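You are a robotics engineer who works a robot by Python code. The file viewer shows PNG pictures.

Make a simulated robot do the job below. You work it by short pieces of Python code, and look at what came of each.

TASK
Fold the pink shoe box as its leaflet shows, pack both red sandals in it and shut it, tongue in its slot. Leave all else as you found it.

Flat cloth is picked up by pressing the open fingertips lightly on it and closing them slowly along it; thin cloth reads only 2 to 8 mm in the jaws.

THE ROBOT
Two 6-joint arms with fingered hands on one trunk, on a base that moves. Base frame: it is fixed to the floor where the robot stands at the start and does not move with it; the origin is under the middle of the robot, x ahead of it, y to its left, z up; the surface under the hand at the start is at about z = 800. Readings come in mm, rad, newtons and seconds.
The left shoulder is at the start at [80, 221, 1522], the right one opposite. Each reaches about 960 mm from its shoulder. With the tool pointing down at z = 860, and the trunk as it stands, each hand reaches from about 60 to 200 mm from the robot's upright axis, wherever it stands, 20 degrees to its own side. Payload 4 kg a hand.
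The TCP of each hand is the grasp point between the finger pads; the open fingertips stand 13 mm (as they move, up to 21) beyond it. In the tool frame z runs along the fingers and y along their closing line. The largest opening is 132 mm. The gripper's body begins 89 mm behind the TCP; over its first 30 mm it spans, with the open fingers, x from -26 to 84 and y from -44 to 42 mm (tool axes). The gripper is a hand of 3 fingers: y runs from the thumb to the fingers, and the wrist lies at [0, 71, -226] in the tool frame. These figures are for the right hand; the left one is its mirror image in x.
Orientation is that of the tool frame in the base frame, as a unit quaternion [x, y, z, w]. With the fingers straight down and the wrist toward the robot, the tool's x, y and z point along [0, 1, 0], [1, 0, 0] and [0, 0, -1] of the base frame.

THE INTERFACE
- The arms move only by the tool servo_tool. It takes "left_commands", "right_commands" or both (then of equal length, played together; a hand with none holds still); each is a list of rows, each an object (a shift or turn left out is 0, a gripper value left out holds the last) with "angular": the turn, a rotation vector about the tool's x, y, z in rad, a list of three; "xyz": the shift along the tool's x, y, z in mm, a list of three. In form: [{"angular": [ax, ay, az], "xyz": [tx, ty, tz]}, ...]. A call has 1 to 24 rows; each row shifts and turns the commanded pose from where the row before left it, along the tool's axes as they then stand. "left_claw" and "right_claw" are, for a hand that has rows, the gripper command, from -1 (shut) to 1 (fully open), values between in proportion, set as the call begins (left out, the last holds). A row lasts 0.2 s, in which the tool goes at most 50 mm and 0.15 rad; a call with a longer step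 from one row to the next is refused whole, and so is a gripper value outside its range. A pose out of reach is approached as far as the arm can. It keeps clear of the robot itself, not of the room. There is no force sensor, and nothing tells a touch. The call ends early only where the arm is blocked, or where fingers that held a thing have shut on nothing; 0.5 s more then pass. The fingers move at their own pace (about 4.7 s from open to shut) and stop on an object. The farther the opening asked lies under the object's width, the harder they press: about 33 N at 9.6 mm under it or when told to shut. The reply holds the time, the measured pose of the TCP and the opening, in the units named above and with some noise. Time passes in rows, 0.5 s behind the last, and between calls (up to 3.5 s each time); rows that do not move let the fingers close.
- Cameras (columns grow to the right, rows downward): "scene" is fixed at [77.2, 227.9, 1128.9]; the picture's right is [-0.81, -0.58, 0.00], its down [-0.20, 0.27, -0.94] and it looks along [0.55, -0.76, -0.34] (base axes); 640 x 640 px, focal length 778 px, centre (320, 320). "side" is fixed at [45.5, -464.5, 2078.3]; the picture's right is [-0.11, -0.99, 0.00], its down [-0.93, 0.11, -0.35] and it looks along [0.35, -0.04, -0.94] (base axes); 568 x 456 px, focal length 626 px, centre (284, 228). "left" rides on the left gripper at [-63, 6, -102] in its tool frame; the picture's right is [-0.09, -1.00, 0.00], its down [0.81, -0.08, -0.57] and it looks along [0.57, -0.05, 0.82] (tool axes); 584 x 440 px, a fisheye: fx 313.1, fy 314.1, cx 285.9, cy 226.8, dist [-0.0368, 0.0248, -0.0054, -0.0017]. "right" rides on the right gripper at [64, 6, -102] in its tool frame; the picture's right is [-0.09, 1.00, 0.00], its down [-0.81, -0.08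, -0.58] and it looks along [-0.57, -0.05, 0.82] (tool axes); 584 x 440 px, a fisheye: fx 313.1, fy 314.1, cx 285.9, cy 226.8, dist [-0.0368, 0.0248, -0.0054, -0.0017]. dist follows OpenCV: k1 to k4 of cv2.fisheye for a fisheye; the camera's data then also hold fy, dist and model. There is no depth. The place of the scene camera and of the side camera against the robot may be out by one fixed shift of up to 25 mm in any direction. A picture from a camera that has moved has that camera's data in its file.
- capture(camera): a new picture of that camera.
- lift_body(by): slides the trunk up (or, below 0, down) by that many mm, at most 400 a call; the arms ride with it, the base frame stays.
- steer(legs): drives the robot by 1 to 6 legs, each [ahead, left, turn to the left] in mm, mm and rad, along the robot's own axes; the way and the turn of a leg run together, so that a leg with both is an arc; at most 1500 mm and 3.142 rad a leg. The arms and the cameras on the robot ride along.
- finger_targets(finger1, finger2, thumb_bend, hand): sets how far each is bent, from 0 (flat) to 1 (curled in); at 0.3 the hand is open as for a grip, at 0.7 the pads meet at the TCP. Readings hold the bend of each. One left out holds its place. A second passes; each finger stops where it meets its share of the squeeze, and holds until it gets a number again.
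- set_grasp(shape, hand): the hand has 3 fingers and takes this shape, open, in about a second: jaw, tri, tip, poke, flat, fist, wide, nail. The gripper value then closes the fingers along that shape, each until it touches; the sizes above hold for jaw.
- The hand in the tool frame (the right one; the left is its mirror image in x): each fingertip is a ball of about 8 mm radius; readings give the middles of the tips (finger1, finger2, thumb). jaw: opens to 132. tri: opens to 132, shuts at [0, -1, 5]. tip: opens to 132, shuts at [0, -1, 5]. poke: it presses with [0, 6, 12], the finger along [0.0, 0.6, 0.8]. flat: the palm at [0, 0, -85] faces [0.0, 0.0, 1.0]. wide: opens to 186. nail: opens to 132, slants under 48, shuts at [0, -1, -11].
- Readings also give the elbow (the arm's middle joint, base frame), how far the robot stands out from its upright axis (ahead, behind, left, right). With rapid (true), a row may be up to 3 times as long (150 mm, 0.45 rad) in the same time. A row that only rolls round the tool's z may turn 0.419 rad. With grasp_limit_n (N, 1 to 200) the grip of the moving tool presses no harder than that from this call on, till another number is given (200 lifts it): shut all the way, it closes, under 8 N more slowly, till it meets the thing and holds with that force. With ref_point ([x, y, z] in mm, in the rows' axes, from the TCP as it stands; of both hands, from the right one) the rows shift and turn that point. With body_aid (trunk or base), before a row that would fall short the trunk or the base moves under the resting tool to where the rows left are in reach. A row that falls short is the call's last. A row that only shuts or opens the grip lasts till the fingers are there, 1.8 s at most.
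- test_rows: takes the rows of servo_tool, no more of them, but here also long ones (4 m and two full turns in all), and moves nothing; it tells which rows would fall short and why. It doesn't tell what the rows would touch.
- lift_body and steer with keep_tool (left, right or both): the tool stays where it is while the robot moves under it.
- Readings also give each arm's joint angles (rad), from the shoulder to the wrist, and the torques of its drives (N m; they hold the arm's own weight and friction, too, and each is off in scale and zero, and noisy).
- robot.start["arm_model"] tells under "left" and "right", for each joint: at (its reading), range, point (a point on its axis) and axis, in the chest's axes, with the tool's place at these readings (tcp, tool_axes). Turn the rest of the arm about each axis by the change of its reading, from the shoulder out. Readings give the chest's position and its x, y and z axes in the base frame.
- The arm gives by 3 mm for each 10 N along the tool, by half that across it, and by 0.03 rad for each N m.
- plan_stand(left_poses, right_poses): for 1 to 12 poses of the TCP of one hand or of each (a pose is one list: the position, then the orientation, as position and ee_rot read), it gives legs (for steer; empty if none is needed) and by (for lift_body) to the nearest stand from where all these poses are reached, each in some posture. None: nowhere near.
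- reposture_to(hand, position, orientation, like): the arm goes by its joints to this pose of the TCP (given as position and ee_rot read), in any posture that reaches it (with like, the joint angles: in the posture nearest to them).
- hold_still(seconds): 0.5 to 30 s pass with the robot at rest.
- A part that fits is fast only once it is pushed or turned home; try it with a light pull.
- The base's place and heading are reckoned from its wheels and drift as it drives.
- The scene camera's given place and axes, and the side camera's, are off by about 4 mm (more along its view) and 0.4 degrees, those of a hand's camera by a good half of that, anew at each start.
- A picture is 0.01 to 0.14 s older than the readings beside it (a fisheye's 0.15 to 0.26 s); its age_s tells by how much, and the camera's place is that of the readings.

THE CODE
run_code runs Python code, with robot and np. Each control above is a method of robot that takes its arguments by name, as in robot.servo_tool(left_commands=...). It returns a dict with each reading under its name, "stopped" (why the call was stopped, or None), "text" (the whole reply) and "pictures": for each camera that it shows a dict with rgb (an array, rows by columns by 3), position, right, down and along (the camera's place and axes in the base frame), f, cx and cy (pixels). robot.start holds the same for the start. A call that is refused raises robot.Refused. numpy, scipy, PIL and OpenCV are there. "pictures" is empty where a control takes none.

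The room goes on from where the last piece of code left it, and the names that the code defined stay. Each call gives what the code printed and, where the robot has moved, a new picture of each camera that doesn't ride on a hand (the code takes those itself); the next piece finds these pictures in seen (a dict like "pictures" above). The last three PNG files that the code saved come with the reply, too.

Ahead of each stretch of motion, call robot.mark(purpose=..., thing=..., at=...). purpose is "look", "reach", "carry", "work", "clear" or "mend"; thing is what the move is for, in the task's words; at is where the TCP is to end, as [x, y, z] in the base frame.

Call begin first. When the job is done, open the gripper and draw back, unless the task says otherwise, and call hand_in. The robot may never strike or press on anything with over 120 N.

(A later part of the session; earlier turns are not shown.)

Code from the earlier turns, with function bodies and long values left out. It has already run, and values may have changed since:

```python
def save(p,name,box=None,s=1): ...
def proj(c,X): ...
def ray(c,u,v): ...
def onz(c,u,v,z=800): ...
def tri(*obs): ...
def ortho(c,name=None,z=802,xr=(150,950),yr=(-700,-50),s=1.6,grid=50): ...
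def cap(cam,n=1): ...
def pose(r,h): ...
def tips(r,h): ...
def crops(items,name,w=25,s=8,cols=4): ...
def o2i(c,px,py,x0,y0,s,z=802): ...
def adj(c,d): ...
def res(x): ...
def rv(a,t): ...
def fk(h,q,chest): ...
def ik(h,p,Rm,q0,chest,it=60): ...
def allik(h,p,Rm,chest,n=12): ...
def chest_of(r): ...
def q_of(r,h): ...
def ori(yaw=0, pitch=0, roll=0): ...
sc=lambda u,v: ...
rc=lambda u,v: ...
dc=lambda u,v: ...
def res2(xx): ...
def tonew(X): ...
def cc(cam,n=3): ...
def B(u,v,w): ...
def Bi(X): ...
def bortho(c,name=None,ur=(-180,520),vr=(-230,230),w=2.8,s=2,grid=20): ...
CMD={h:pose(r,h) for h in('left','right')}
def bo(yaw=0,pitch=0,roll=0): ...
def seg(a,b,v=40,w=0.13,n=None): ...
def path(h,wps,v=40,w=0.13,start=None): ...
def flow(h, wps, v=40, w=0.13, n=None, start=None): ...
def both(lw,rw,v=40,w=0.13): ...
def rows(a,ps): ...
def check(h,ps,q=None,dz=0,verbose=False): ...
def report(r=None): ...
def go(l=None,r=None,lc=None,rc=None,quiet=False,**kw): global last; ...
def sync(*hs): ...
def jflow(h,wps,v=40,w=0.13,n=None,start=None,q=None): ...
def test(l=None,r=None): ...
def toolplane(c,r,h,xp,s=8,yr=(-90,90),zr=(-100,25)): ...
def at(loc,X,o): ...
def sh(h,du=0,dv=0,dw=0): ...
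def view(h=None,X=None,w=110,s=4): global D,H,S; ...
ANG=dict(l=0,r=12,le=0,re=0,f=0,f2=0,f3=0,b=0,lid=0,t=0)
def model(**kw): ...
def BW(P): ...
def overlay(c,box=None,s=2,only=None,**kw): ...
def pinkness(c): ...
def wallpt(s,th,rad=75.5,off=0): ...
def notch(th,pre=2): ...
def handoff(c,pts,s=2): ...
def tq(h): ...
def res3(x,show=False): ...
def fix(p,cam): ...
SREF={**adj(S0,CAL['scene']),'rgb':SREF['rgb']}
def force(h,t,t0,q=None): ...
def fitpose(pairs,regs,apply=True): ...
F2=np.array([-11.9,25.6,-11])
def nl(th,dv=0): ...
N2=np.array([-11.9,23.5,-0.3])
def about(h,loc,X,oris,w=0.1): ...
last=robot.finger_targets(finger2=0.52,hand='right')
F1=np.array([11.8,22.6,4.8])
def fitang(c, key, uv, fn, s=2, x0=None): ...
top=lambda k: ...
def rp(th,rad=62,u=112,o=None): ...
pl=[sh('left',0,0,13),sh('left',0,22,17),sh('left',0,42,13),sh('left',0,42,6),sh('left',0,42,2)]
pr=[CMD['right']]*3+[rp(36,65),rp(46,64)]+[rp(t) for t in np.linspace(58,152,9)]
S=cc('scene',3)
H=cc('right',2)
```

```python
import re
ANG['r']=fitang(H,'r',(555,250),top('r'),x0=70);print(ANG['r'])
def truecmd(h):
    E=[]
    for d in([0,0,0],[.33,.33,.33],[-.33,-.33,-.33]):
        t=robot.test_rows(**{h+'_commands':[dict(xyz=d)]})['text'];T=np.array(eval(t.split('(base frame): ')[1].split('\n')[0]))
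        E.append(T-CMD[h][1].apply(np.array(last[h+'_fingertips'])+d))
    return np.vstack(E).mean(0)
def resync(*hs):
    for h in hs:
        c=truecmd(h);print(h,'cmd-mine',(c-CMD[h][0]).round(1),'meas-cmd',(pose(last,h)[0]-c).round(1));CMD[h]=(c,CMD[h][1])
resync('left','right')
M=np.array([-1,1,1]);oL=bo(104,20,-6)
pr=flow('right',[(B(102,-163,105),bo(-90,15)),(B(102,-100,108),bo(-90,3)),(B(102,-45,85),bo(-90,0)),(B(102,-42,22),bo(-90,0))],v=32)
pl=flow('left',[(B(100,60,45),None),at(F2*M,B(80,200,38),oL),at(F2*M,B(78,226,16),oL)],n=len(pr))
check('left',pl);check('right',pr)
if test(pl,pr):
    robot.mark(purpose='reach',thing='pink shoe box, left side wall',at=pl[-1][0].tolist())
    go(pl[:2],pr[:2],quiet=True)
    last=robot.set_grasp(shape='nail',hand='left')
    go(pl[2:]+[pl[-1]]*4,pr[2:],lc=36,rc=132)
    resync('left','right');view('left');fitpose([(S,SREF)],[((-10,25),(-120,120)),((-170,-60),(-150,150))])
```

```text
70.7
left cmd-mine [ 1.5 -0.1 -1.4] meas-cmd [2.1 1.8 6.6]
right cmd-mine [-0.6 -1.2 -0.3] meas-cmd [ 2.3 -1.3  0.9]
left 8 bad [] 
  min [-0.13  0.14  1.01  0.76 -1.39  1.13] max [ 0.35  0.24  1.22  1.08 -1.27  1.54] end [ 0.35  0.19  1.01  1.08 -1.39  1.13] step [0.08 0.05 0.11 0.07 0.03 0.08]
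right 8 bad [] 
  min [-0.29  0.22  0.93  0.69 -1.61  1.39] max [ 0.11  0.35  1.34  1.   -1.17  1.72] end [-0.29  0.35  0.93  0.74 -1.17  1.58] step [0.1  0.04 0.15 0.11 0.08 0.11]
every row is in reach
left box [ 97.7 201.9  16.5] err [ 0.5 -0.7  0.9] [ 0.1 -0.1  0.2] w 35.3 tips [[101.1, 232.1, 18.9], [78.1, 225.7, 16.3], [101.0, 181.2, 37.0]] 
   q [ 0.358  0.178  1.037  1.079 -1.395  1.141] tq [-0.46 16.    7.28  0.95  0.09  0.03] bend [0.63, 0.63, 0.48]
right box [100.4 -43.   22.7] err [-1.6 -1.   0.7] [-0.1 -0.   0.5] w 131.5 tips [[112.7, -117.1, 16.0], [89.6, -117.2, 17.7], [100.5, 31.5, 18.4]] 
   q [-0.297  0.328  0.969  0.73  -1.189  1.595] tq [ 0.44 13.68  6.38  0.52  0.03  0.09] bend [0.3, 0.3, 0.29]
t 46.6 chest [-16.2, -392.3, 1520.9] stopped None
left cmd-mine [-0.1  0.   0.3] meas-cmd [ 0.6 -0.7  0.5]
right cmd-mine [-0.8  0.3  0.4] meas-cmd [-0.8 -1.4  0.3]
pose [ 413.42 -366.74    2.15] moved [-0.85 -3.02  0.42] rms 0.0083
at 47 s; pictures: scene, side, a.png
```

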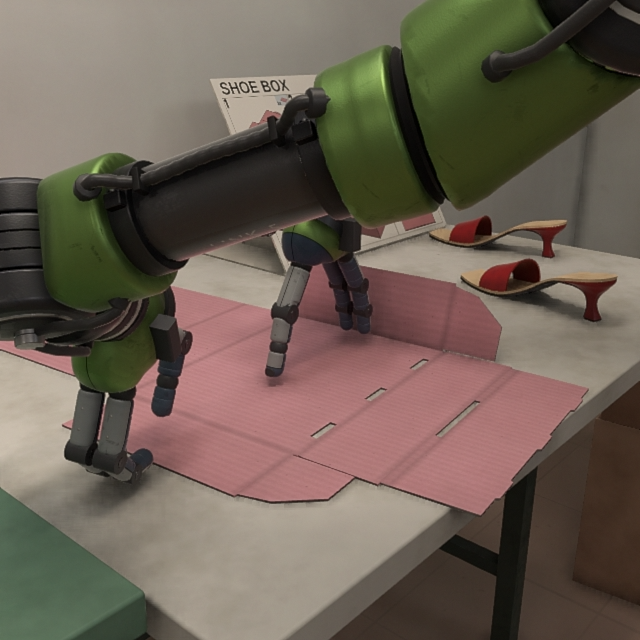

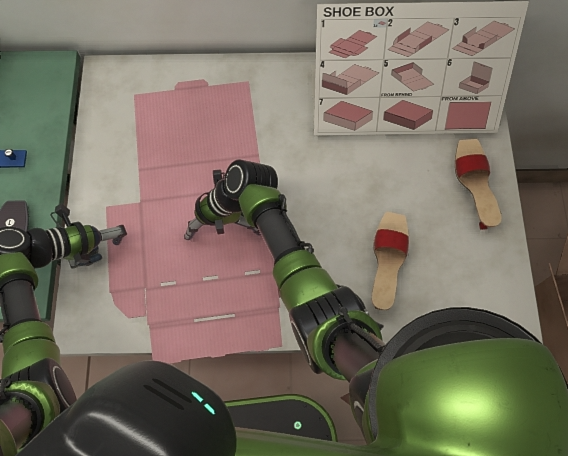

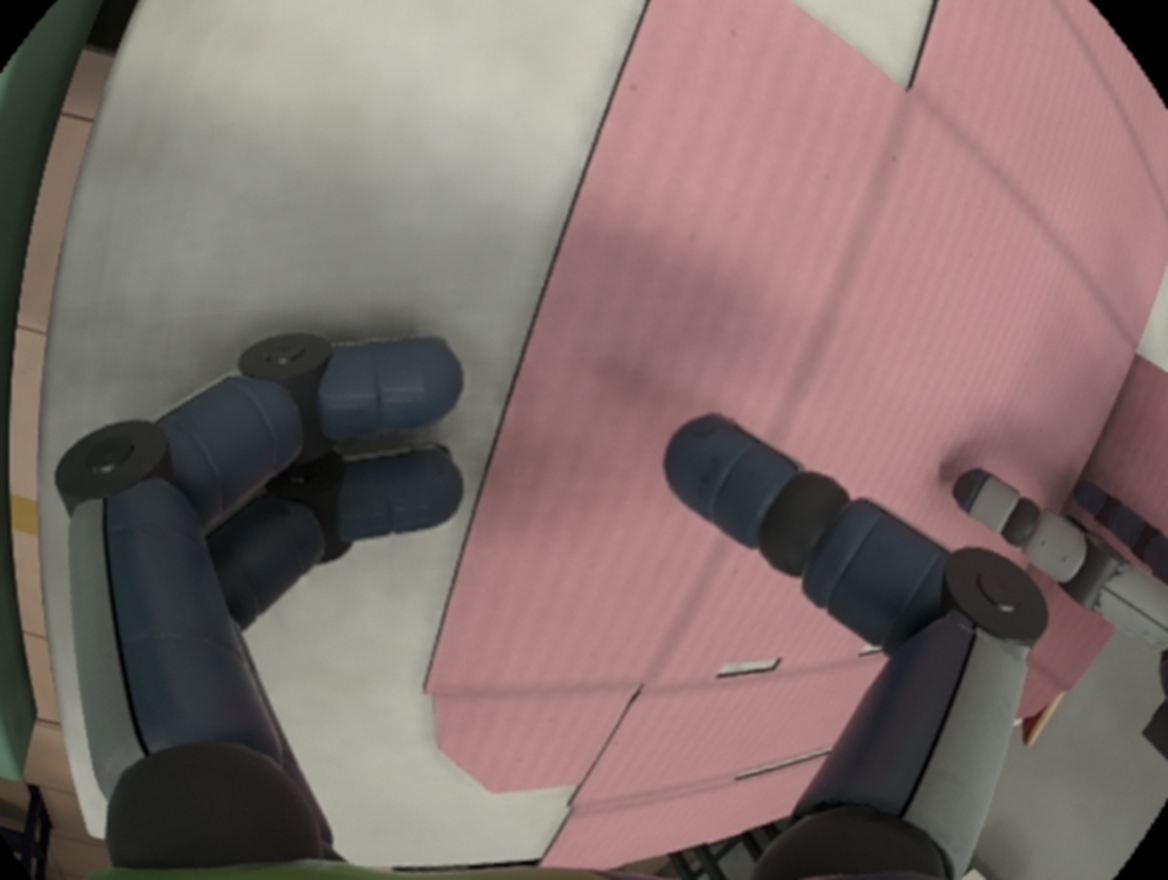

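```python
TL=tq('left');TR=tq('right')
def nl(th,dv=0): return at(F2*M,B(*(wallpt(1,th)+[78,dv,7.6])),oL)
robot.mark(purpose='work',thing='pink shoe box, left side wall',at=nl(17)[0].tolist())
pl=[at(F2*M,B(78,226,12),oL),at(F2*M,B(78,225,8.6),oL)];pl+=path('left',[at(F2*M,B(78,212.5,8.3),oL)],v=3.5,start=pl[-1])
go(pl,[sh('right',0,0,-7),sh('right',0,0,-11),sh('right',0,0,-13.5)])
Fl=force('left',tq('left'),TL);print(Fl,force('right',tq('right'),TR),last['left_fingertips'])
if Fl[1]>4:
    go([nl(t,-0.3) for t in(3,7,12,17)]);print(force('left',tq('left'),TL),last['left_fingertips'])
view('left',B(80,200,20),w=55,s=8);fitpose([(S,SREF)],[((-10,25),(-120,120)),((-170,-60),(-150,150))])
```

```text
left box [ 95.6 191.5   9.1] err [-1.6  2.5  1.2] [ 0.5 -0.1  0. ] w 37.0 tips [[99.2, 221.8, 11.7], [75.4, 218.8, 7.2], [98.7, 170.8, 29.4]] 
   q [ 0.325  0.171  1.025  1.086 -1.358  1.138] tq [-1.89 11.19  4.71  1.76 -0.99  0.4 ] bend [0.63, 0.61, 0.48]
right box [102.7 -38.1  14.1] err [0.7 1.  5.2] [-0.1 -0.1  0.5] w 131.7 tips [[114.6, -113.0, 8.8], [91.0, -112.6, 9.0], [103.1, 36.4, 9.8]] 
   q [-0.297  0.356  0.895  0.744 -1.155  1.562] tq [-0.73 10.81  3.75  0.09  0.92 -0.17] bend [0.29, 0.29, 0.3]
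t 48.3 chest [-19.7, -391.4, 1520.9] stopped None
[3.5 5.1 1.2] [-4.  -3.7 13.2] [[-11.9, 26.0, -10.8], [12.2, 30.1, -10.0], [0.6, -26.5, -12.3]]
left box [ 97.  189.5  31.5] err [-0.2  4.1  0.8] [ 0.5 -0.1 -0.1] w 35.9 tips [[100.6, 219.7, 34.2], [77.9, 214.2, 32.1], [100.0, 168.7, 51.8]] 
   q [ 0.319  0.136  1.141  1.07  -1.393  1.211] tq [-2.47 11.87  6.51  3.23 -1.3   0.38] bend [0.63, 0.63, 0.48]
right box [103.5 -39.4  13.2] err [ 1.5 -0.3  4.3] [-0.1 -0.1  0.6] w 131.8 tips [[115.6, -114.3, 7.9], [92.4, -113.2, 8.4], [103.7, 35.1, 8.9]] 
   q [-0.295  0.356  0.897  0.742 -1.157  1.559] tq [-2.2  10.26  3.47  0.81  0.57  0.01] bend [0.29, 0.3, 0.3]
t 49.8 chest [-19.5, -391.2, 1520.9] stopped None
[ 4.   7.4 -4.4] [[-11.9, 26.0, -10.8], [11.6, 26.7, -11.4], [0.6, -26.5, -12.3]]
pose [ 414.37 -368.01    2.44] moved [ 0.95 -1.27  0.29] rms 0.0085
at 50 s; pictures: scene, side, a.png, b.png
```

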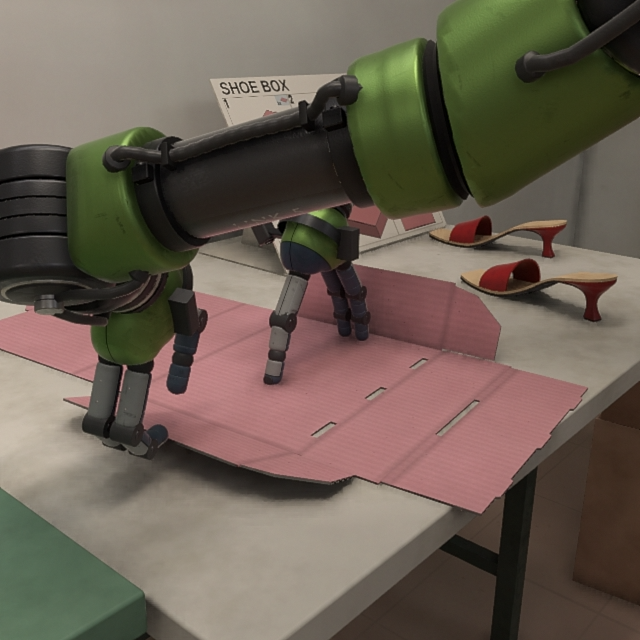

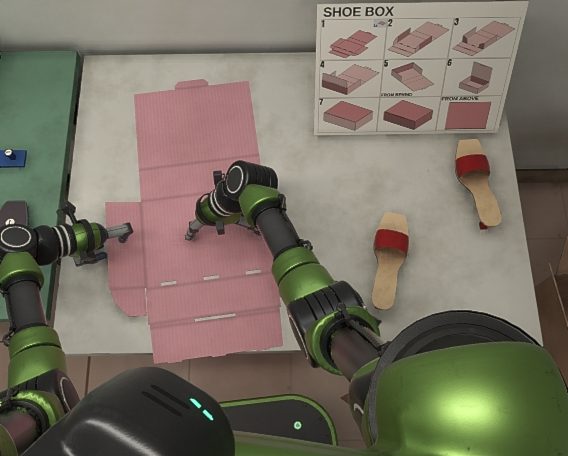

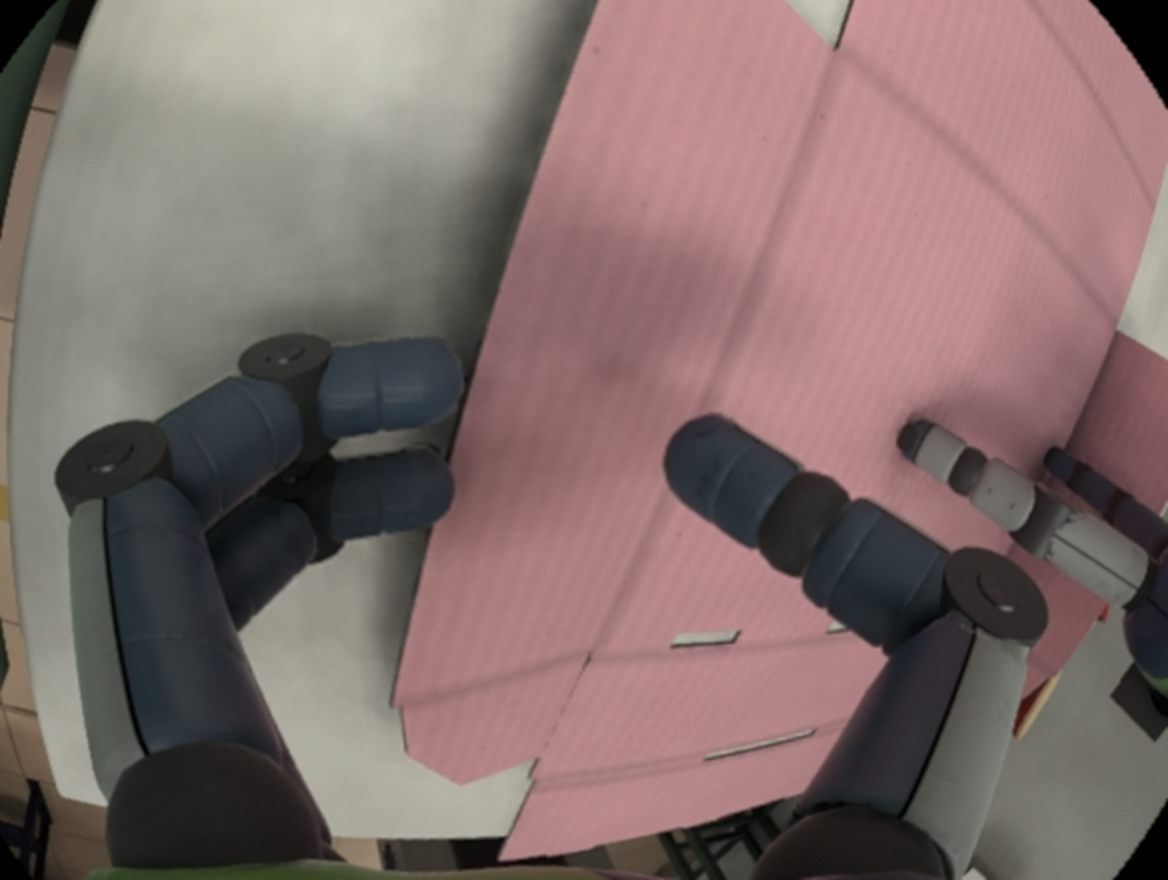

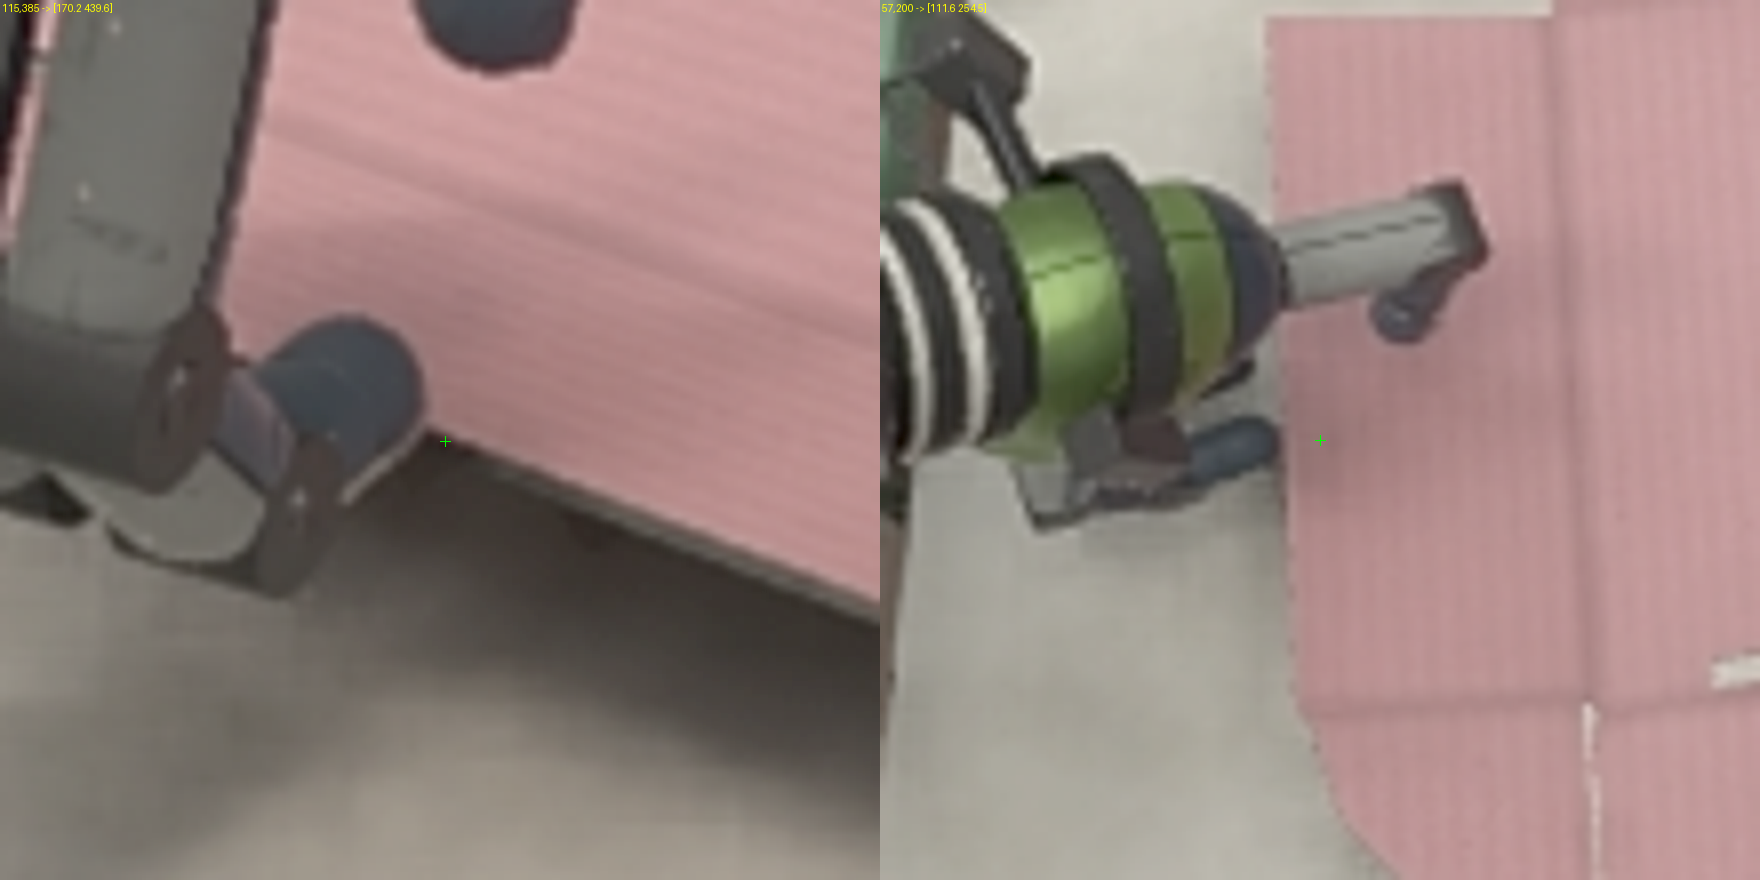

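```python
last=robot.finger_targets(finger1=0.53,hand='left')
piv=CMD['left'][0]+CMD['left'][1].apply(N2*M)+[0,-0.7,0]
go(about('left',N2*M,piv,[bo(91,24,2)]))
last=robot.finger_targets(finger1=0.61,hand='left');report()
view('left',B(80,200,20),w=55,s=8);fitpose([(S,SREF)],[((-10,25),(-120,120)),((-170,-60),(-150,150))])
```

```text
left box [ 92.2 186.2  32.1] err [-0.2  3.7  1.4] [0.3 0.1 0.2] w 51.3 tips [[103.2, 217.5, 12.6], [80.3, 212.0, 35.6], [92.5, 166.9, 54.0]] 
   q [ 0.323  0.361  0.792  1.026 -1.641  1.098] tq [-3.52 15.27  5.95  3.19 -0.71  0.05] bend [0.53, 0.66, 0.48]
right box [102.8 -38.8  13.6] err [ 1.9 -0.7  4.7] [ 0.  -0.1  0.6] w 131.4 tips [[114.7, -112.6, 9.0], [91.5, -111.6, 7.9], [102.7, 35.2, 8.6]] 
   q [-0.293  0.354  0.901  0.745 -1.159  1.557] tq [-2.7   9.61  3.    0.9   0.47  0.02] bend [0.3, 0.3, 0.23]
t 52.5 chest [-18.9, -391.8, 1522.1] stopped None
left box [ 92.3 186.4  31.8] err [-0.1  3.9  1.1] [0.3 0.1 0.2] w 38.8 tips [[103.9, 205.7, 17.7], [80.1, 211.6, 35.4], [92.6, 167.1, 53.7]] 
   q [ 0.323  0.36   0.794  1.028 -1.641  1.098] tq [-2.5  14.63  5.63  2.99 -0.68  0.  ] bend [0.61, 0.67, 0.48]
right box [103.7 -37.8  13.2] err [2.8 0.3 4.3] [-0.6 -0.1  0.5] w 130.9 tips [[115.5, -111.7, 9.4], [91.8, -111.7, 8.7], [103.2, 38.1, 9.3]] 
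   q [-0.297  0.356  0.897  0.737 -1.154  1.564] tq [-1.39  9.49  3.21  1.04  0.39 -0.01] bend [0.3, 0.3, 0.31]
t 53.5 chest [-17.4, -390.1, 1522.4] stopped None
pose [ 415.04 -369.61    2.4 ] moved [ 0.68 -1.6  -0.03] rms 0.0087
at 54 s; pictures: scene, side, a.png, b.png
```

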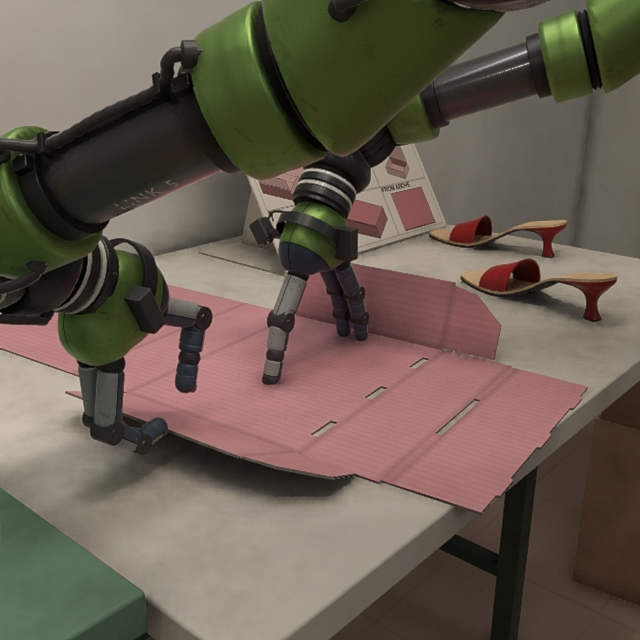

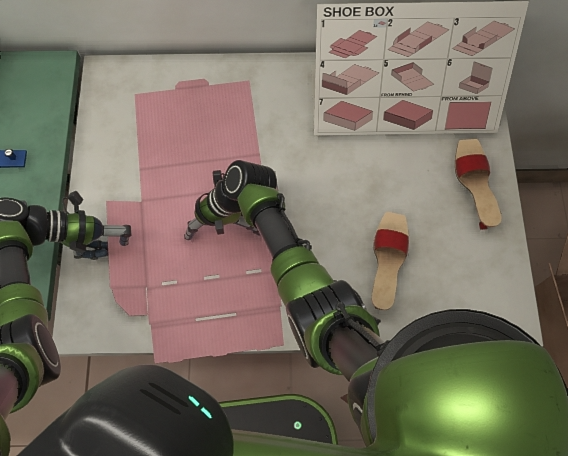

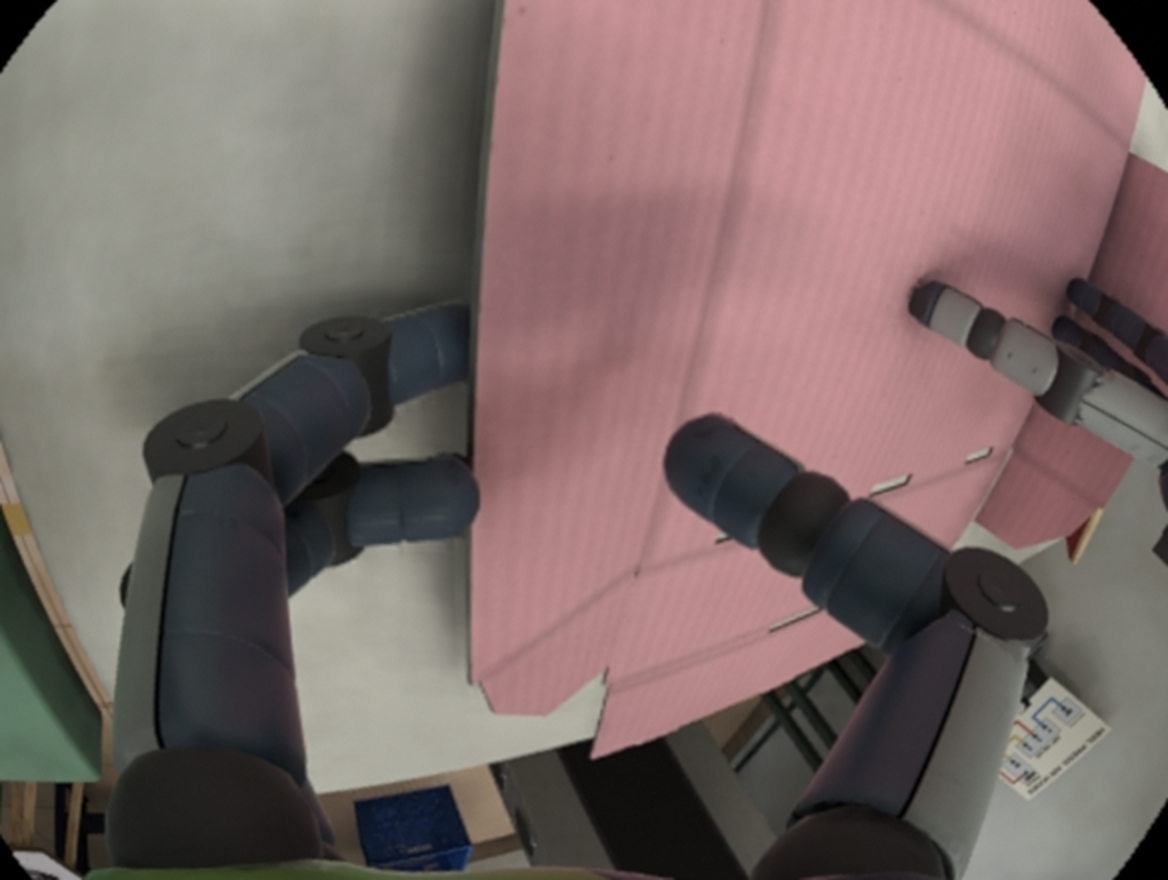

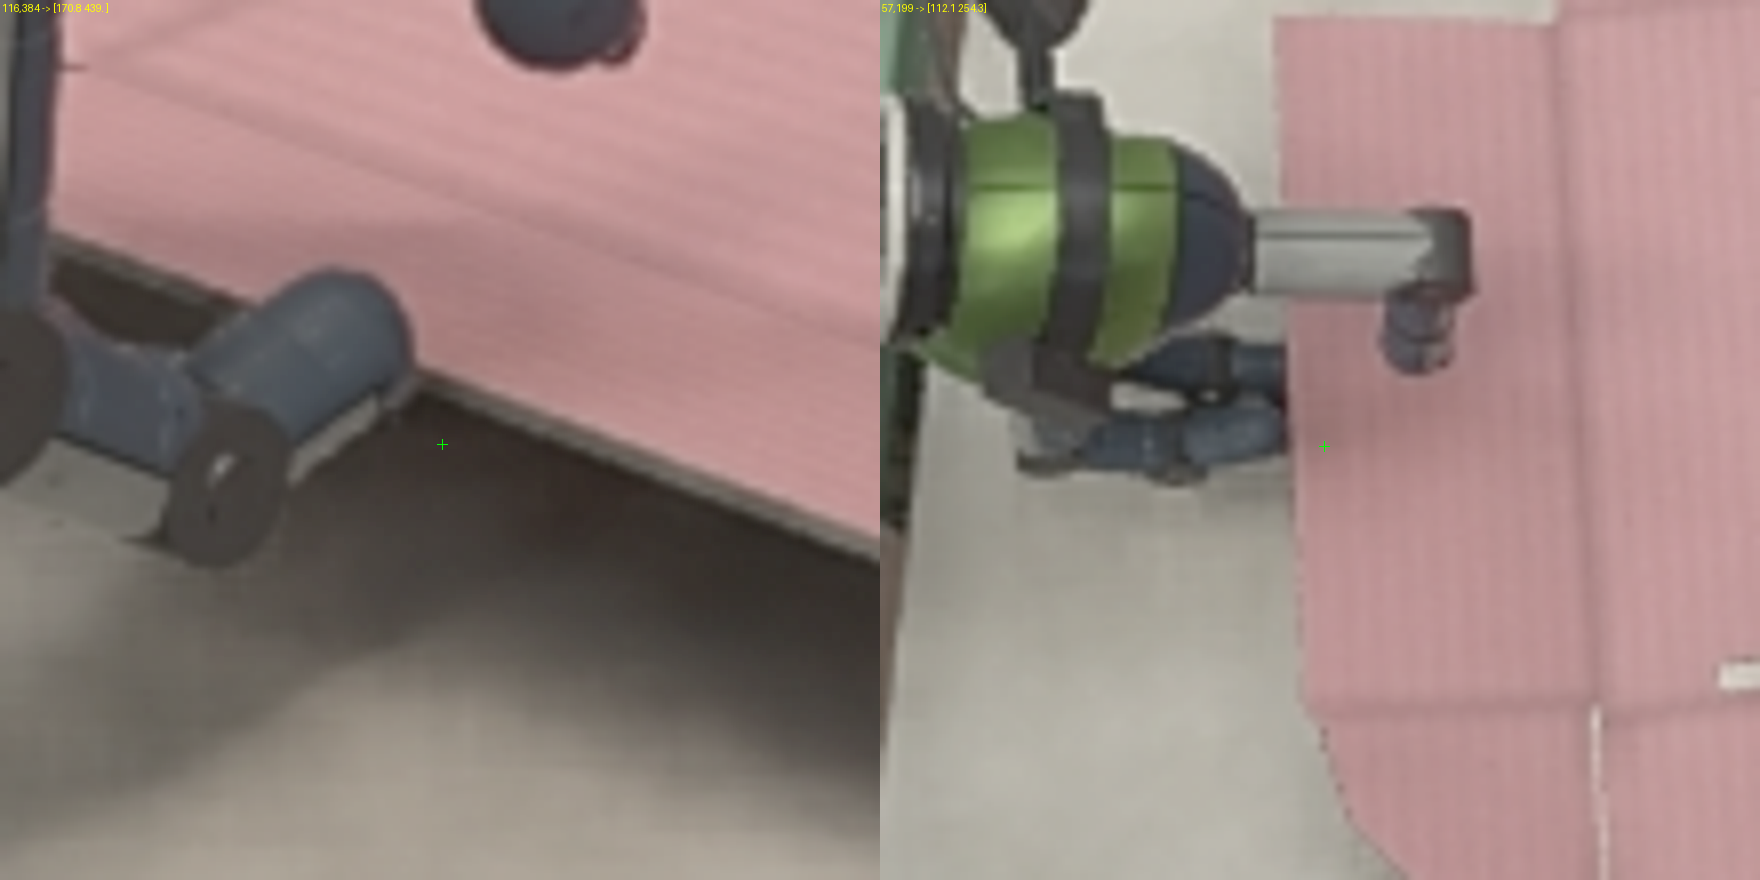

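```python
last=robot.finger_targets(finger2=0.52,hand='left');resync('left')
def lp(th,rad=62,u=103): return at(F1*M,B(*(wallpt(1,th,rad,9.4)+[u,0,0])),bo(90,np.interp(th,[60,150],[22,26]),0))
robot.mark(purpose='work',thing='pink shoe box, left side wall',at=lp(140)[0].tolist())
go([lp(28,67),lp(36,64)]+[lp(t) for t in(46,58,70,82,94,106,118,128,135,141)])
print(force('left',tq('left'),TL));H1=cc('left',2);S1_=cc('scene',2)
last=robot.hold_still(seconds=6)
go([lp(t,64) for t in(125,105,85,65,55)])
S=cc('scene',3);H=cc('left',2);fitpose([(S,SREF)],[((-10,25),(-120,120)),((-170,-60),(-150,150))])
save(overlay(S1_,(0,200,490,550),3,only=['floor','l','le'],l=138),'c.png')
save(overlay(S,(0,200,490,550),3,only=['floor','l','le','r'],l=75),'a.png');save(overlay(H,only=['floor','l','le','r','re'],l=75),'b.png')
```

```text
left cmd-mine [-0.1  1.7 -1.7] meas-cmd [-0.2 -1.2  1.5]
left box [90.8 78.1 67.1] err [-0.5  1.7  5.3] [ 0.9 -0.2  0.4] w 38.6 tips [[102.2, 93.9, 50.3], [77.8, 114.6, 51.0], [90.2, 59.2, 89.4]] 
   q [ 0.096  0.216  1.107  1.129 -1.52   1.316] tq [-3.73 12.21  4.97  2.01  0.85 -0.31] bend [0.61, 0.52, 0.48]
right box [103.  -35.7  13.5] err [2.7 0.8 4.6] [ 0.  -0.3  0.4] w 131.7 tips [[114.7, -109.5, 9.0], [91.0, -109.5, 8.2], [102.3, 39.3, 9.4]] 
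   q [-0.295  0.358  0.892  0.744 -1.15   1.557] tq [-1.07  8.6   2.65  0.68 -0.34  0.19] bend [0.3, 0.3, 0.29]
t 58.3 chest [-20.4, -391.4, 1520.6] stopped None
[-3.3 10.2  9.1]
left box [ 90.3 162.4  63.1] err [-0.9  0.1  1.7] [0.1 0.1 0.1] w 33.6 tips [[102.0, 173.4, 48.8], [77.7, 194.5, 44.8], [89.8, 142.4, 84.4]] 
   q [ 0.26   0.246  1.08   1.037 -1.655  1.243] tq [-0.41 17.88  7.15  1.04  0.05 -0.06] bend [0.64, 0.52, 0.48]
right box [103.3 -36.1  13.4] err [3.  0.4 4.5] [-0.1 -0.5  0.5] w 131.8 tips [[115.1, -109.9, 9.0], [91.4, -109.9, 8.3], [102.4, 38.9, 9.1]] 
   q [-0.298  0.351  0.906  0.74  -1.15   1.564] tq [ 0.3   9.13  3.16  0.14  0.13 -0.01] bend [0.3, 0.3, 0.3]
t 66.7 chest [-18.0, -392.6, 1521.8] stopped None
pose [ 415.43 -370.15    2.12] moved [ 0.39 -0.54 -0.28] rms 0.0155
at 67 s; pictures: scene, side, c.png, a.png, b.png
```

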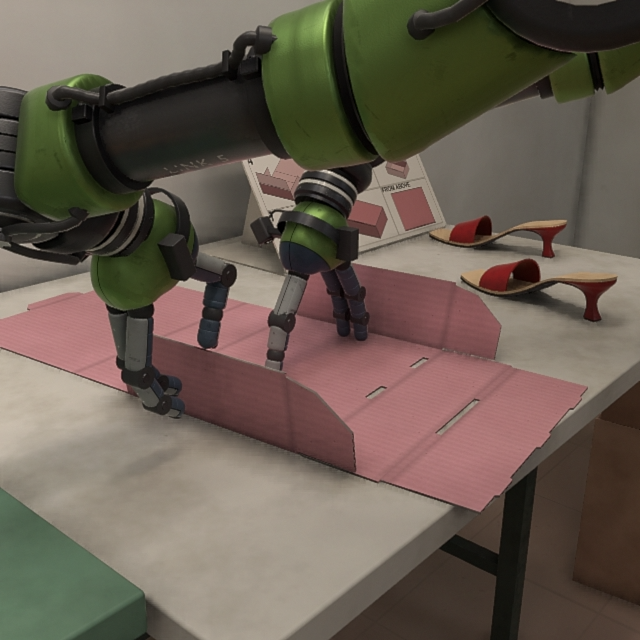

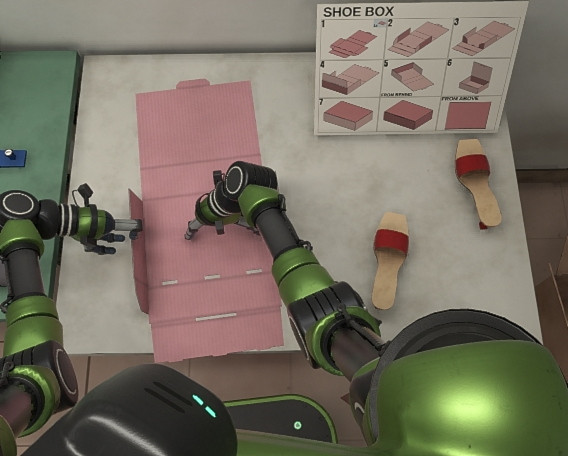

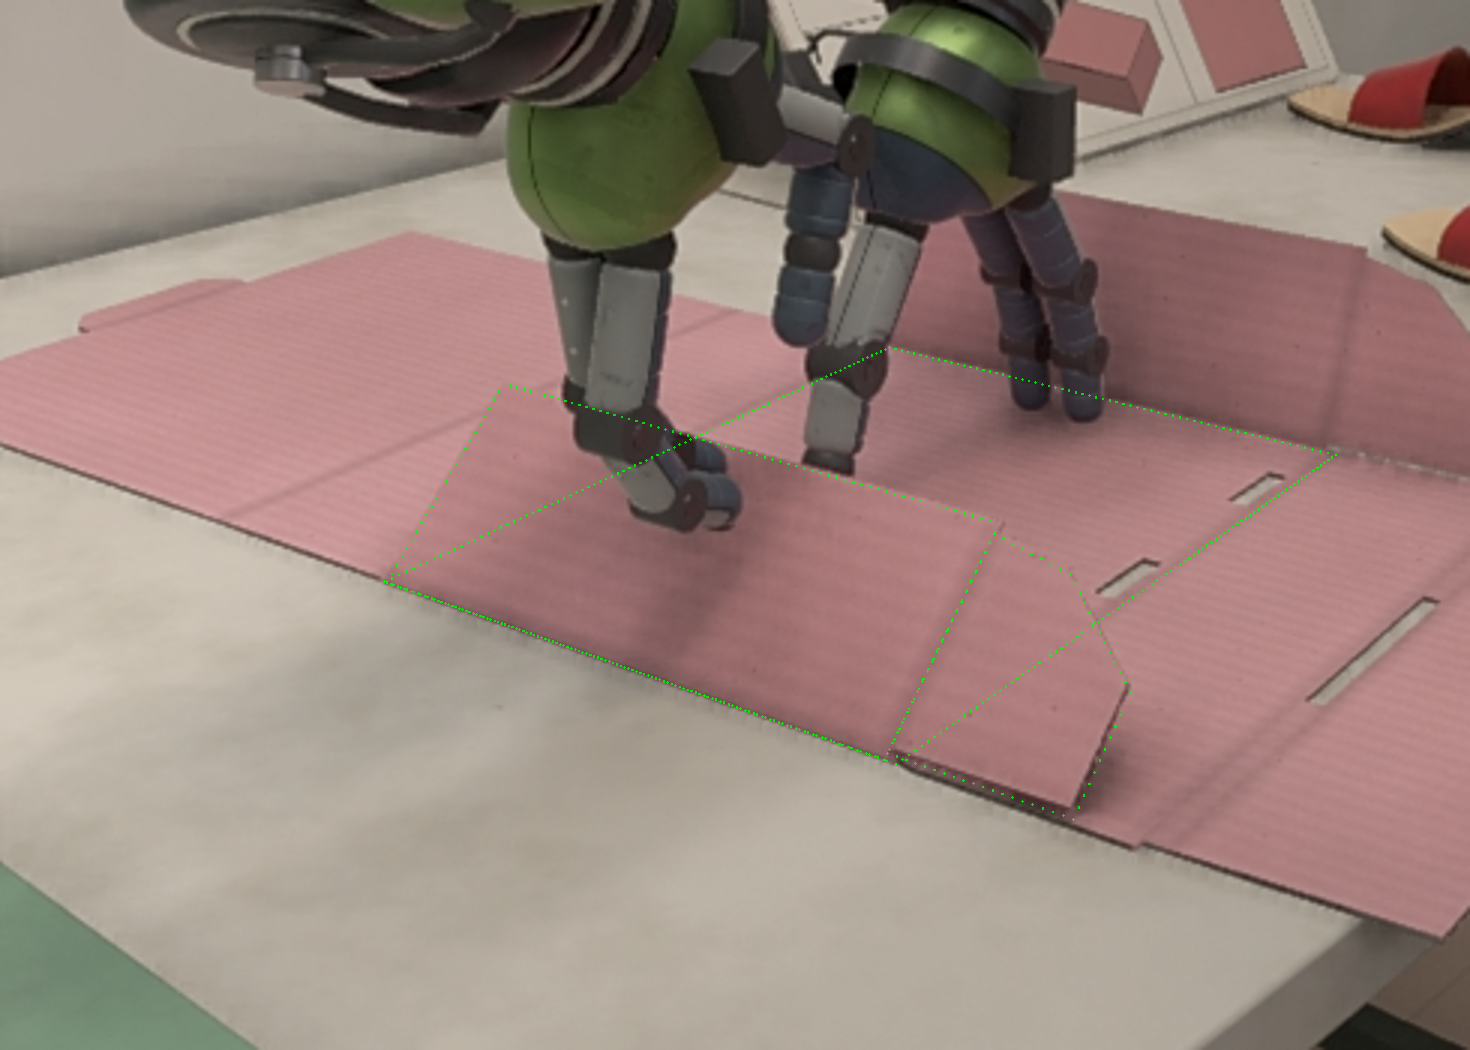

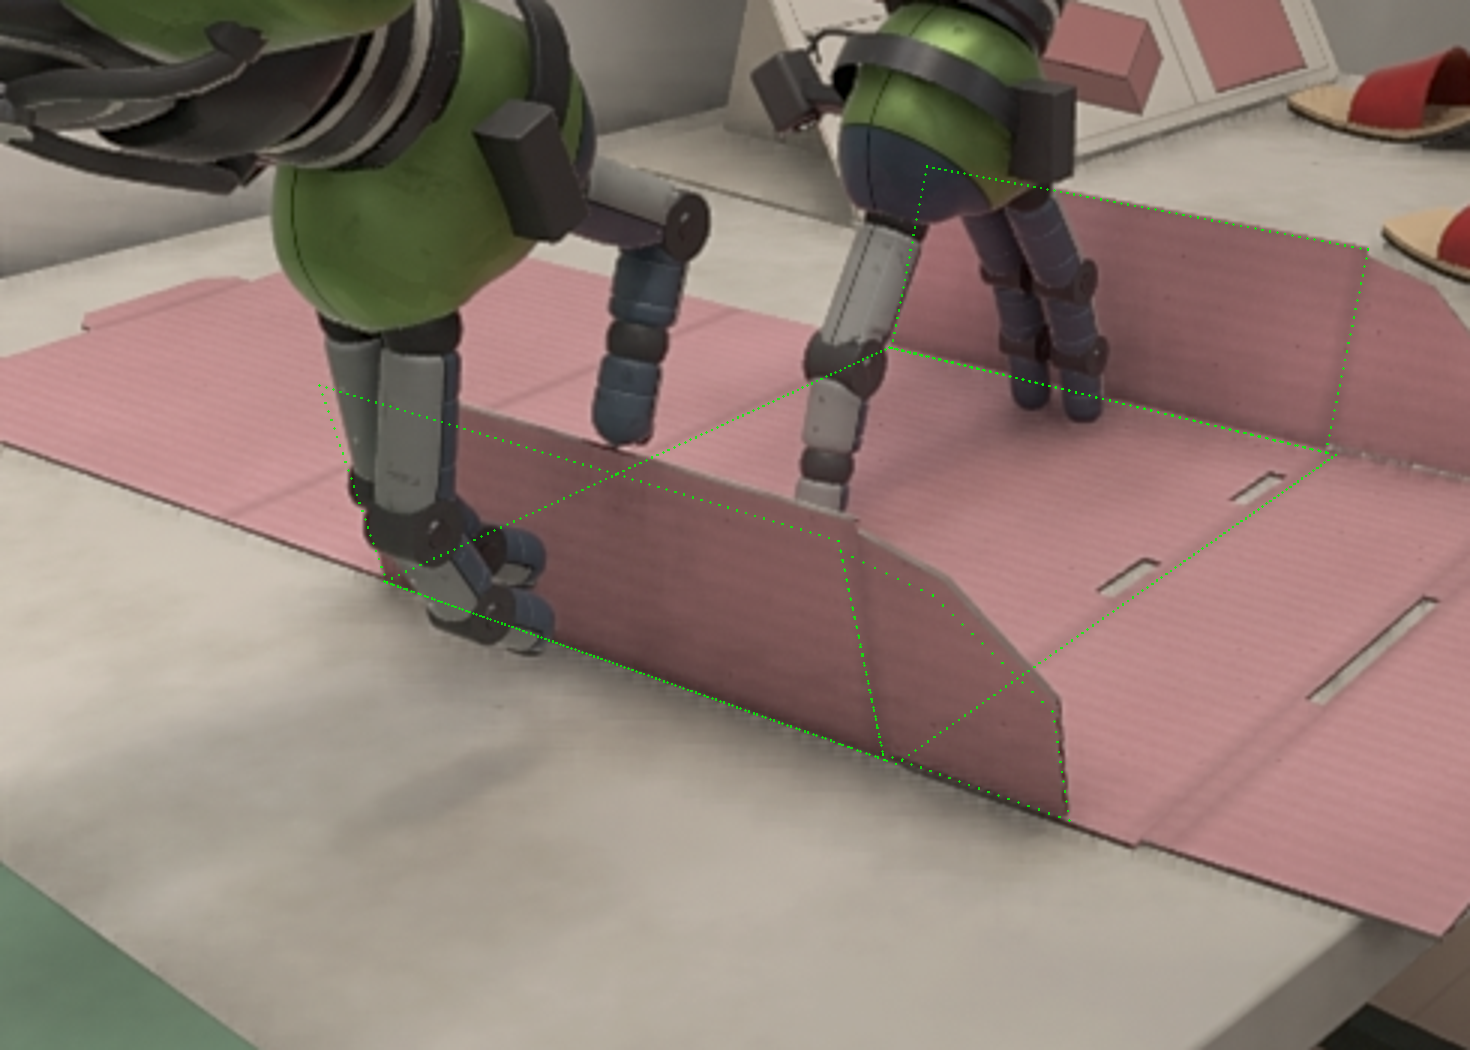

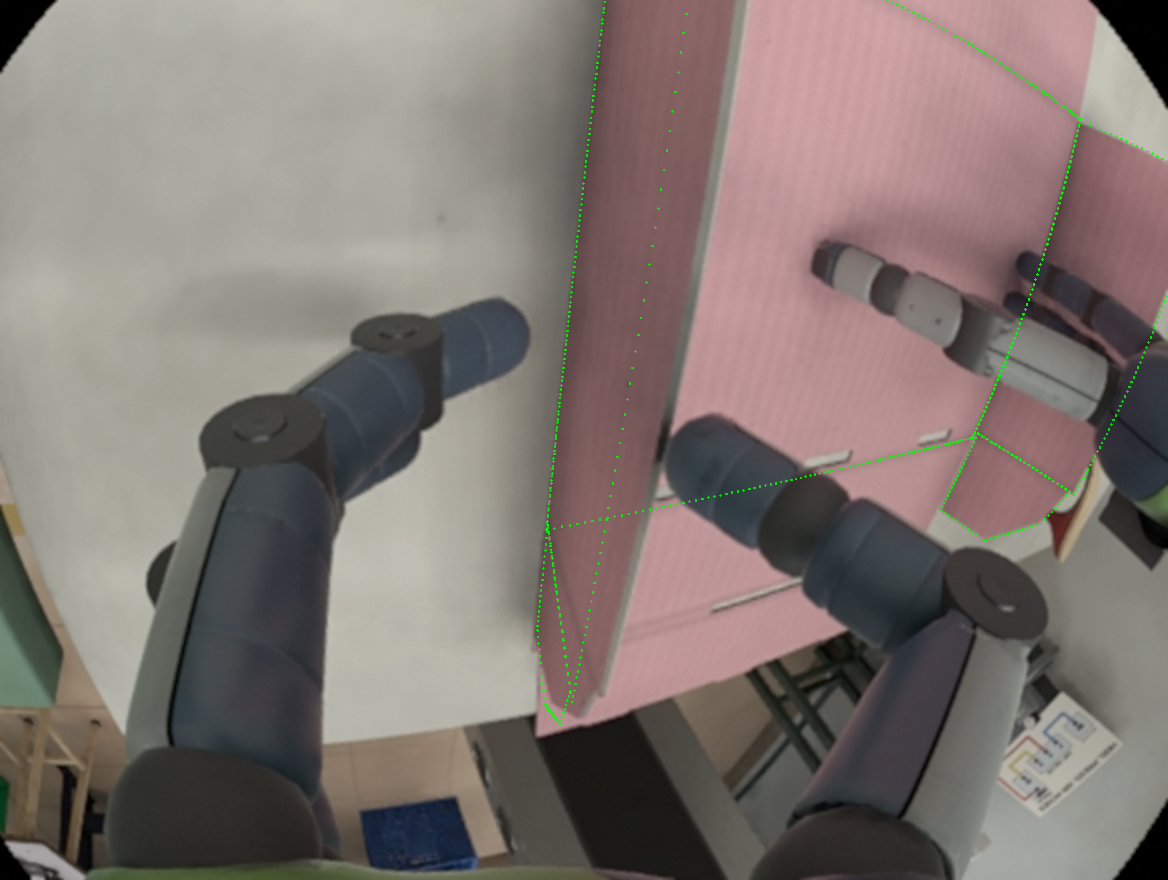

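```python
ANG['l']=fitang(H,'l',(708,200),top('l'),x0=80);print(ANG['l'])
def earpt(s,ph,th=88,rad=45,ht=22,off=10.7):
    t=np.radians(th);p=np.radians(ph);d=np.array([0,s*np.cos(t),np.sin(t)]);n=np.array([0,-s*np.sin(t),np.cos(t)]);U=np.array([1.,0,0])
    return np.array([4,s*136.5,2.7])+ht*d+rad*(-U*np.cos(p)+n*np.sin(p))+off*(-U*np.sin(p)-n*np.cos(p))
def ep(s,ph,**k): return at(F1*[-s,1,1],B(*earpt(s,ph,**k)),bo(s*np.interp(ph,[0,135],[100,160]),np.interp(ph,[0,135],[24,20]),0))
check('left',[ep(1,p) for p in range(-15,140,15)],verbose=True)
ch=chest_of(last)
for h,s in(('left',1),('right',-1)):
  for X in[(-165,0,0),(-100,0,100),(0,0,150),(60,0,80),(10,0,25)]:
    for o in[(0,-30),(0,-55),(s*180,20),(s*180,55),(s*180,-10)]:
        print(h,X,o,[a.tolist() for a in allik(h,B(*X),bo(*o),ch,10)])
  break
```

```text
80.9
left 11 bad [] 
  min [-0.27 -0.32  1.46  0.18 -1.55  1.27] max [ 0.32 -0.17  1.6   1.18 -0.28  2.94] end [-0.27 -0.23  1.55  0.18 -0.28  2.94] step [0.08 0.05 0.05 0.41 0.18 0.46]
[[ 0.32 -0.17  1.46  1.1  -1.55  1.27]
 [ 0.28 -0.19  1.48  1.11 -1.52  1.28]
 [ 0.23 -0.24  1.53  1.14 -1.38  1.35]
 [ 0.16 -0.28  1.56  1.16 -1.21  1.42]
 [ 0.08 -0.3   1.59  1.18 -1.04  1.51]
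 [ 0.   -0.32  1.6   1.17 -0.86  1.61]
 [-0.08 -0.31  1.6   1.13 -0.69  1.73]
 [-0.15 -0.3   1.6   1.04 -0.54  1.9 ]
 [-0.2  -0.28  1.59  0.87 -0.41  2.13]
 [-0.24 -0.26  1.57  0.58 -0.32  2.48]
 [-0.27 -0.23  1.55  0.18 -0.28  2.94]]
left (-165, 0, 0) (0, -30) [[-0.97, -0.3, 1.62, 0.15, -1.42, 0.96]]
left (-165, 0, 0) (0, -55) [[-1.34, -0.34, 1.51, -0.28, -1.13, 1.48], [-1.34, -0.34, 1.51, 2.86, 1.13, -1.66]]
left (-165, 0, 0) (180, 20) [[-1.34, -0.34, 1.51, -1.14, -1.2, -1.31], [-1.34, -0.34, 1.51, 2.0, 1.2, 1.83]]
left (-165, 0, 0) (180, 55) [[-1.73, -0.1, 0.86, -1.5, -1.76, -0.77], [-1.73, -0.1, 0.86, 1.64, 1.76, 2.38]]
left (-165, 0, 0) (180, -10) [[-0.9, -0.27, 1.61, -0.48, -1.06, -2.04], [-0.9, -0.27, 1.61, 2.67, 1.06, 1.1]]
left (-100, 0, 100) (0, -30) [[-0.78, -0.25, 1.87, 0.13, -1.75, 0.82]]
left (-100, 0, 100) (0, -55) [[-1.07, -0.38, 1.85, -0.24, -1.36, 1.13]]
left (-100, 0, 100) (180, 20) [[-1.06, -0.37, 1.85, -1.03, -1.1, -1.74], [-1.06, -0.37, 1.85, 2.11, 1.1, 1.4]]
left (-100, 0, 100) (180, 55) [[-1.42, -0.32, 1.44, -1.71, -1.49, -1.11], [-1.42, -0.32, 1.44, 1.44, 1.49, 2.03]]
left (-100, 0, 100) (180, -10) [[-0.73, -0.21, 1.85, -0.37, -1.27, -2.35], [-0.73, -0.21, 1.85, 2.78, 1.27, 0.79]]
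left (0, 0, 150) (0, -30) [[-0.58, -0.04, 1.82, 0.1, -1.93, 0.63]]
left (0, 0, 150) (0, -55) [[-0.76, -0.23, 1.88, -0.19, -1.46, 0.79]]
left (0, 0, 150) (180, 20) [[-0.76, -0.23, 1.88, -0.84, -0.96, -2.11], [-0.76, -0.23, 1.88, 2.3, 0.96, 1.03]]
left (0, 0, 150) (180, 55) [[-1.0, -0.3, 1.59, -1.83, -1.07, -1.2], [-1.0, -0.3, 1.59, 1.31, 1.07, 1.94]]
left (0, 0, 150) (180, -10) [[-0.55, 0.01, 1.78, -0.28, -1.35, -2.57], [-0.55, 0.01, 1.78, 2.86, 1.35, 0.57]]
left (60, 0, 80) (0, -30) [[-0.5, 0.1, 1.46, 0.09, -1.71, 0.53]]
left (60, 0, 80) (0, -55) [[-0.64, -0.09, 1.54, -0.17, -1.25, 0.69]]
left (60, 0, 80) (180, 20) [[-0.63, -0.09, 1.54, -0.9, -0.74, -2.02], [-0.63, -0.09, 1.54, 2.24, 0.74, 1.12]]
left (60, 0, 80) (180, 55) [[-0.81, -0.11, 1.2, -2.06, -0.99, -0.9], [-0.81, -0.11, 1.2, 1.09, 0.99, 2.24]]
left (60, 0, 80) (180, -10) [[-0.47, 0.15, 1.41, -0.27, -1.1, -2.58]]
left (10, 0, 25) (0, -30) [[-0.57, 0.01, 1.4, 0.1, -1.56, 0.58]]
left (10, 0, 25) (0, -55) [[-0.74, -0.14, 1.43, -0.2, -1.1, 0.83]]
left (10, 0, 25) (180, 20) [[-0.74, -0.14, 1.43, -1.1, -0.73, -1.73], [-0.74, -0.14, 1.43, 2.04, 0.73, 1.41]]
left (10, 0, 25) (180, 55) [[-0.96, -0.07, 0.94, -2.04, -1.2, -0.76], [-0.96, -0.07, 0.94, 1.1, 1.2, 2.38]]
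left (10, 0, 25) (180, -10) [[-0.54, 0.06, 1.36, -0.32, -0.99, -2.46], [-0.54, 0.06, 1.36, 2.82, 0.99, 0.68]]
at 67 s; pictures: none, as the robot has not moved
```

```python
def ep(s,ph,**k): return at(F1*[-s,1,1],B(*earpt(s,ph,**k)),bo(s*np.interp(ph,[0,135],[96,142]),np.interp(ph,[0,135],[24,24]),0))
robot.mark(purpose='work',thing='pink shoe box, left ear',at=ep(1,135)[0].tolist())
last=robot.finger_targets(thumb_bend=0.1,hand='left');print(last['left_fingertips'])
th=np.array(last['left_fingertips'][2]);pl=path('left',[ep(1,-15,th=82)],v=35)+[ep(1,p) for p in range(0,106,15)]
print([Bi(p[0]+p[1].apply(th)).round(0).tolist() for p in pl]);check('left',pl)
if min(Bi(p[0]+p[1].apply(th))[2] for p in pl)>60 and test(pl):
    go(pl)
    S=cc('scene',3);H=cc('left',2);ANG['le']=105
    save(overlay(S,(0,200,490,550),3,only=['floor','l','le','r'],l=88),'a.png');save(overlay(H,only=['floor','l','le','r','re'],l=88),'b.png')
```

```text
[[-11.7, 15.5, 9.2], [12.5, 36.7, 5.0], [0.2, -69.6, 2.1]]
[[64.0, 94.0, 81.0], [38.0, 90.0, 76.0], [12.0, 85.0, 71.0], [-14.0, 81.0, 66.0], [-40.0, 77.0, 61.0], [-44.0, 64.0, 64.0], [-38.0, 52.0, 65.0], [-29.0, 41.0, 65.0], [-16.0, 31.0, 66.0], [-1.0, 24.0, 66.0], [15.0, 19.0, 66.0], [33.0, 18.0, 66.0], [52.0, 21.0, 66.0]]
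left 13 bad [] 
  min [-0.06 -0.27  1.14  1.05 -1.64  1.23] max [ 0.32  0.18  1.56  1.21 -0.72  1.65] end [-0.06 -0.26  1.54  1.2  -0.72  1.65] step [0.06 0.08 0.09 0.03 0.13 0.06]
every row is in reach
left box [ 7.  65.  41.2] err [-1.8 -4.3  1.3] [-0.1  0.1  0. ] w 100.2 tips [[8.1, 83.1, 25.8], [-23.3, 80.1, 21.7], [63.2, 3.1, 86.7]] 
   q [-0.065 -0.272  1.566  1.197 -0.723  1.663] tq [-0.06  5.47  9.37  0.83  0.66 -0.01] bend [0.63, 0.52, 0.13]
right box [102.8 -35.3  13.1] err [2.8 0.3 4.2] [-0.1 -0.5  0.5] w 130.4 tips [[114.8, -109.1, 8.7], [91.1, -109.2, 8.0], [102.3, 39.2, 10.1]] 
   q [-0.298  0.354  0.899  0.74  -1.148  1.562] tq [-0.29  9.19  3.25 -0.04  0.06  0.2 ] bend [0.3, 0.3, 0.31]
t 71.3 chest [-18.3, -392.5, 1521.8] stopped None
at 71 s; pictures: scene, side, a.png, b.png
```

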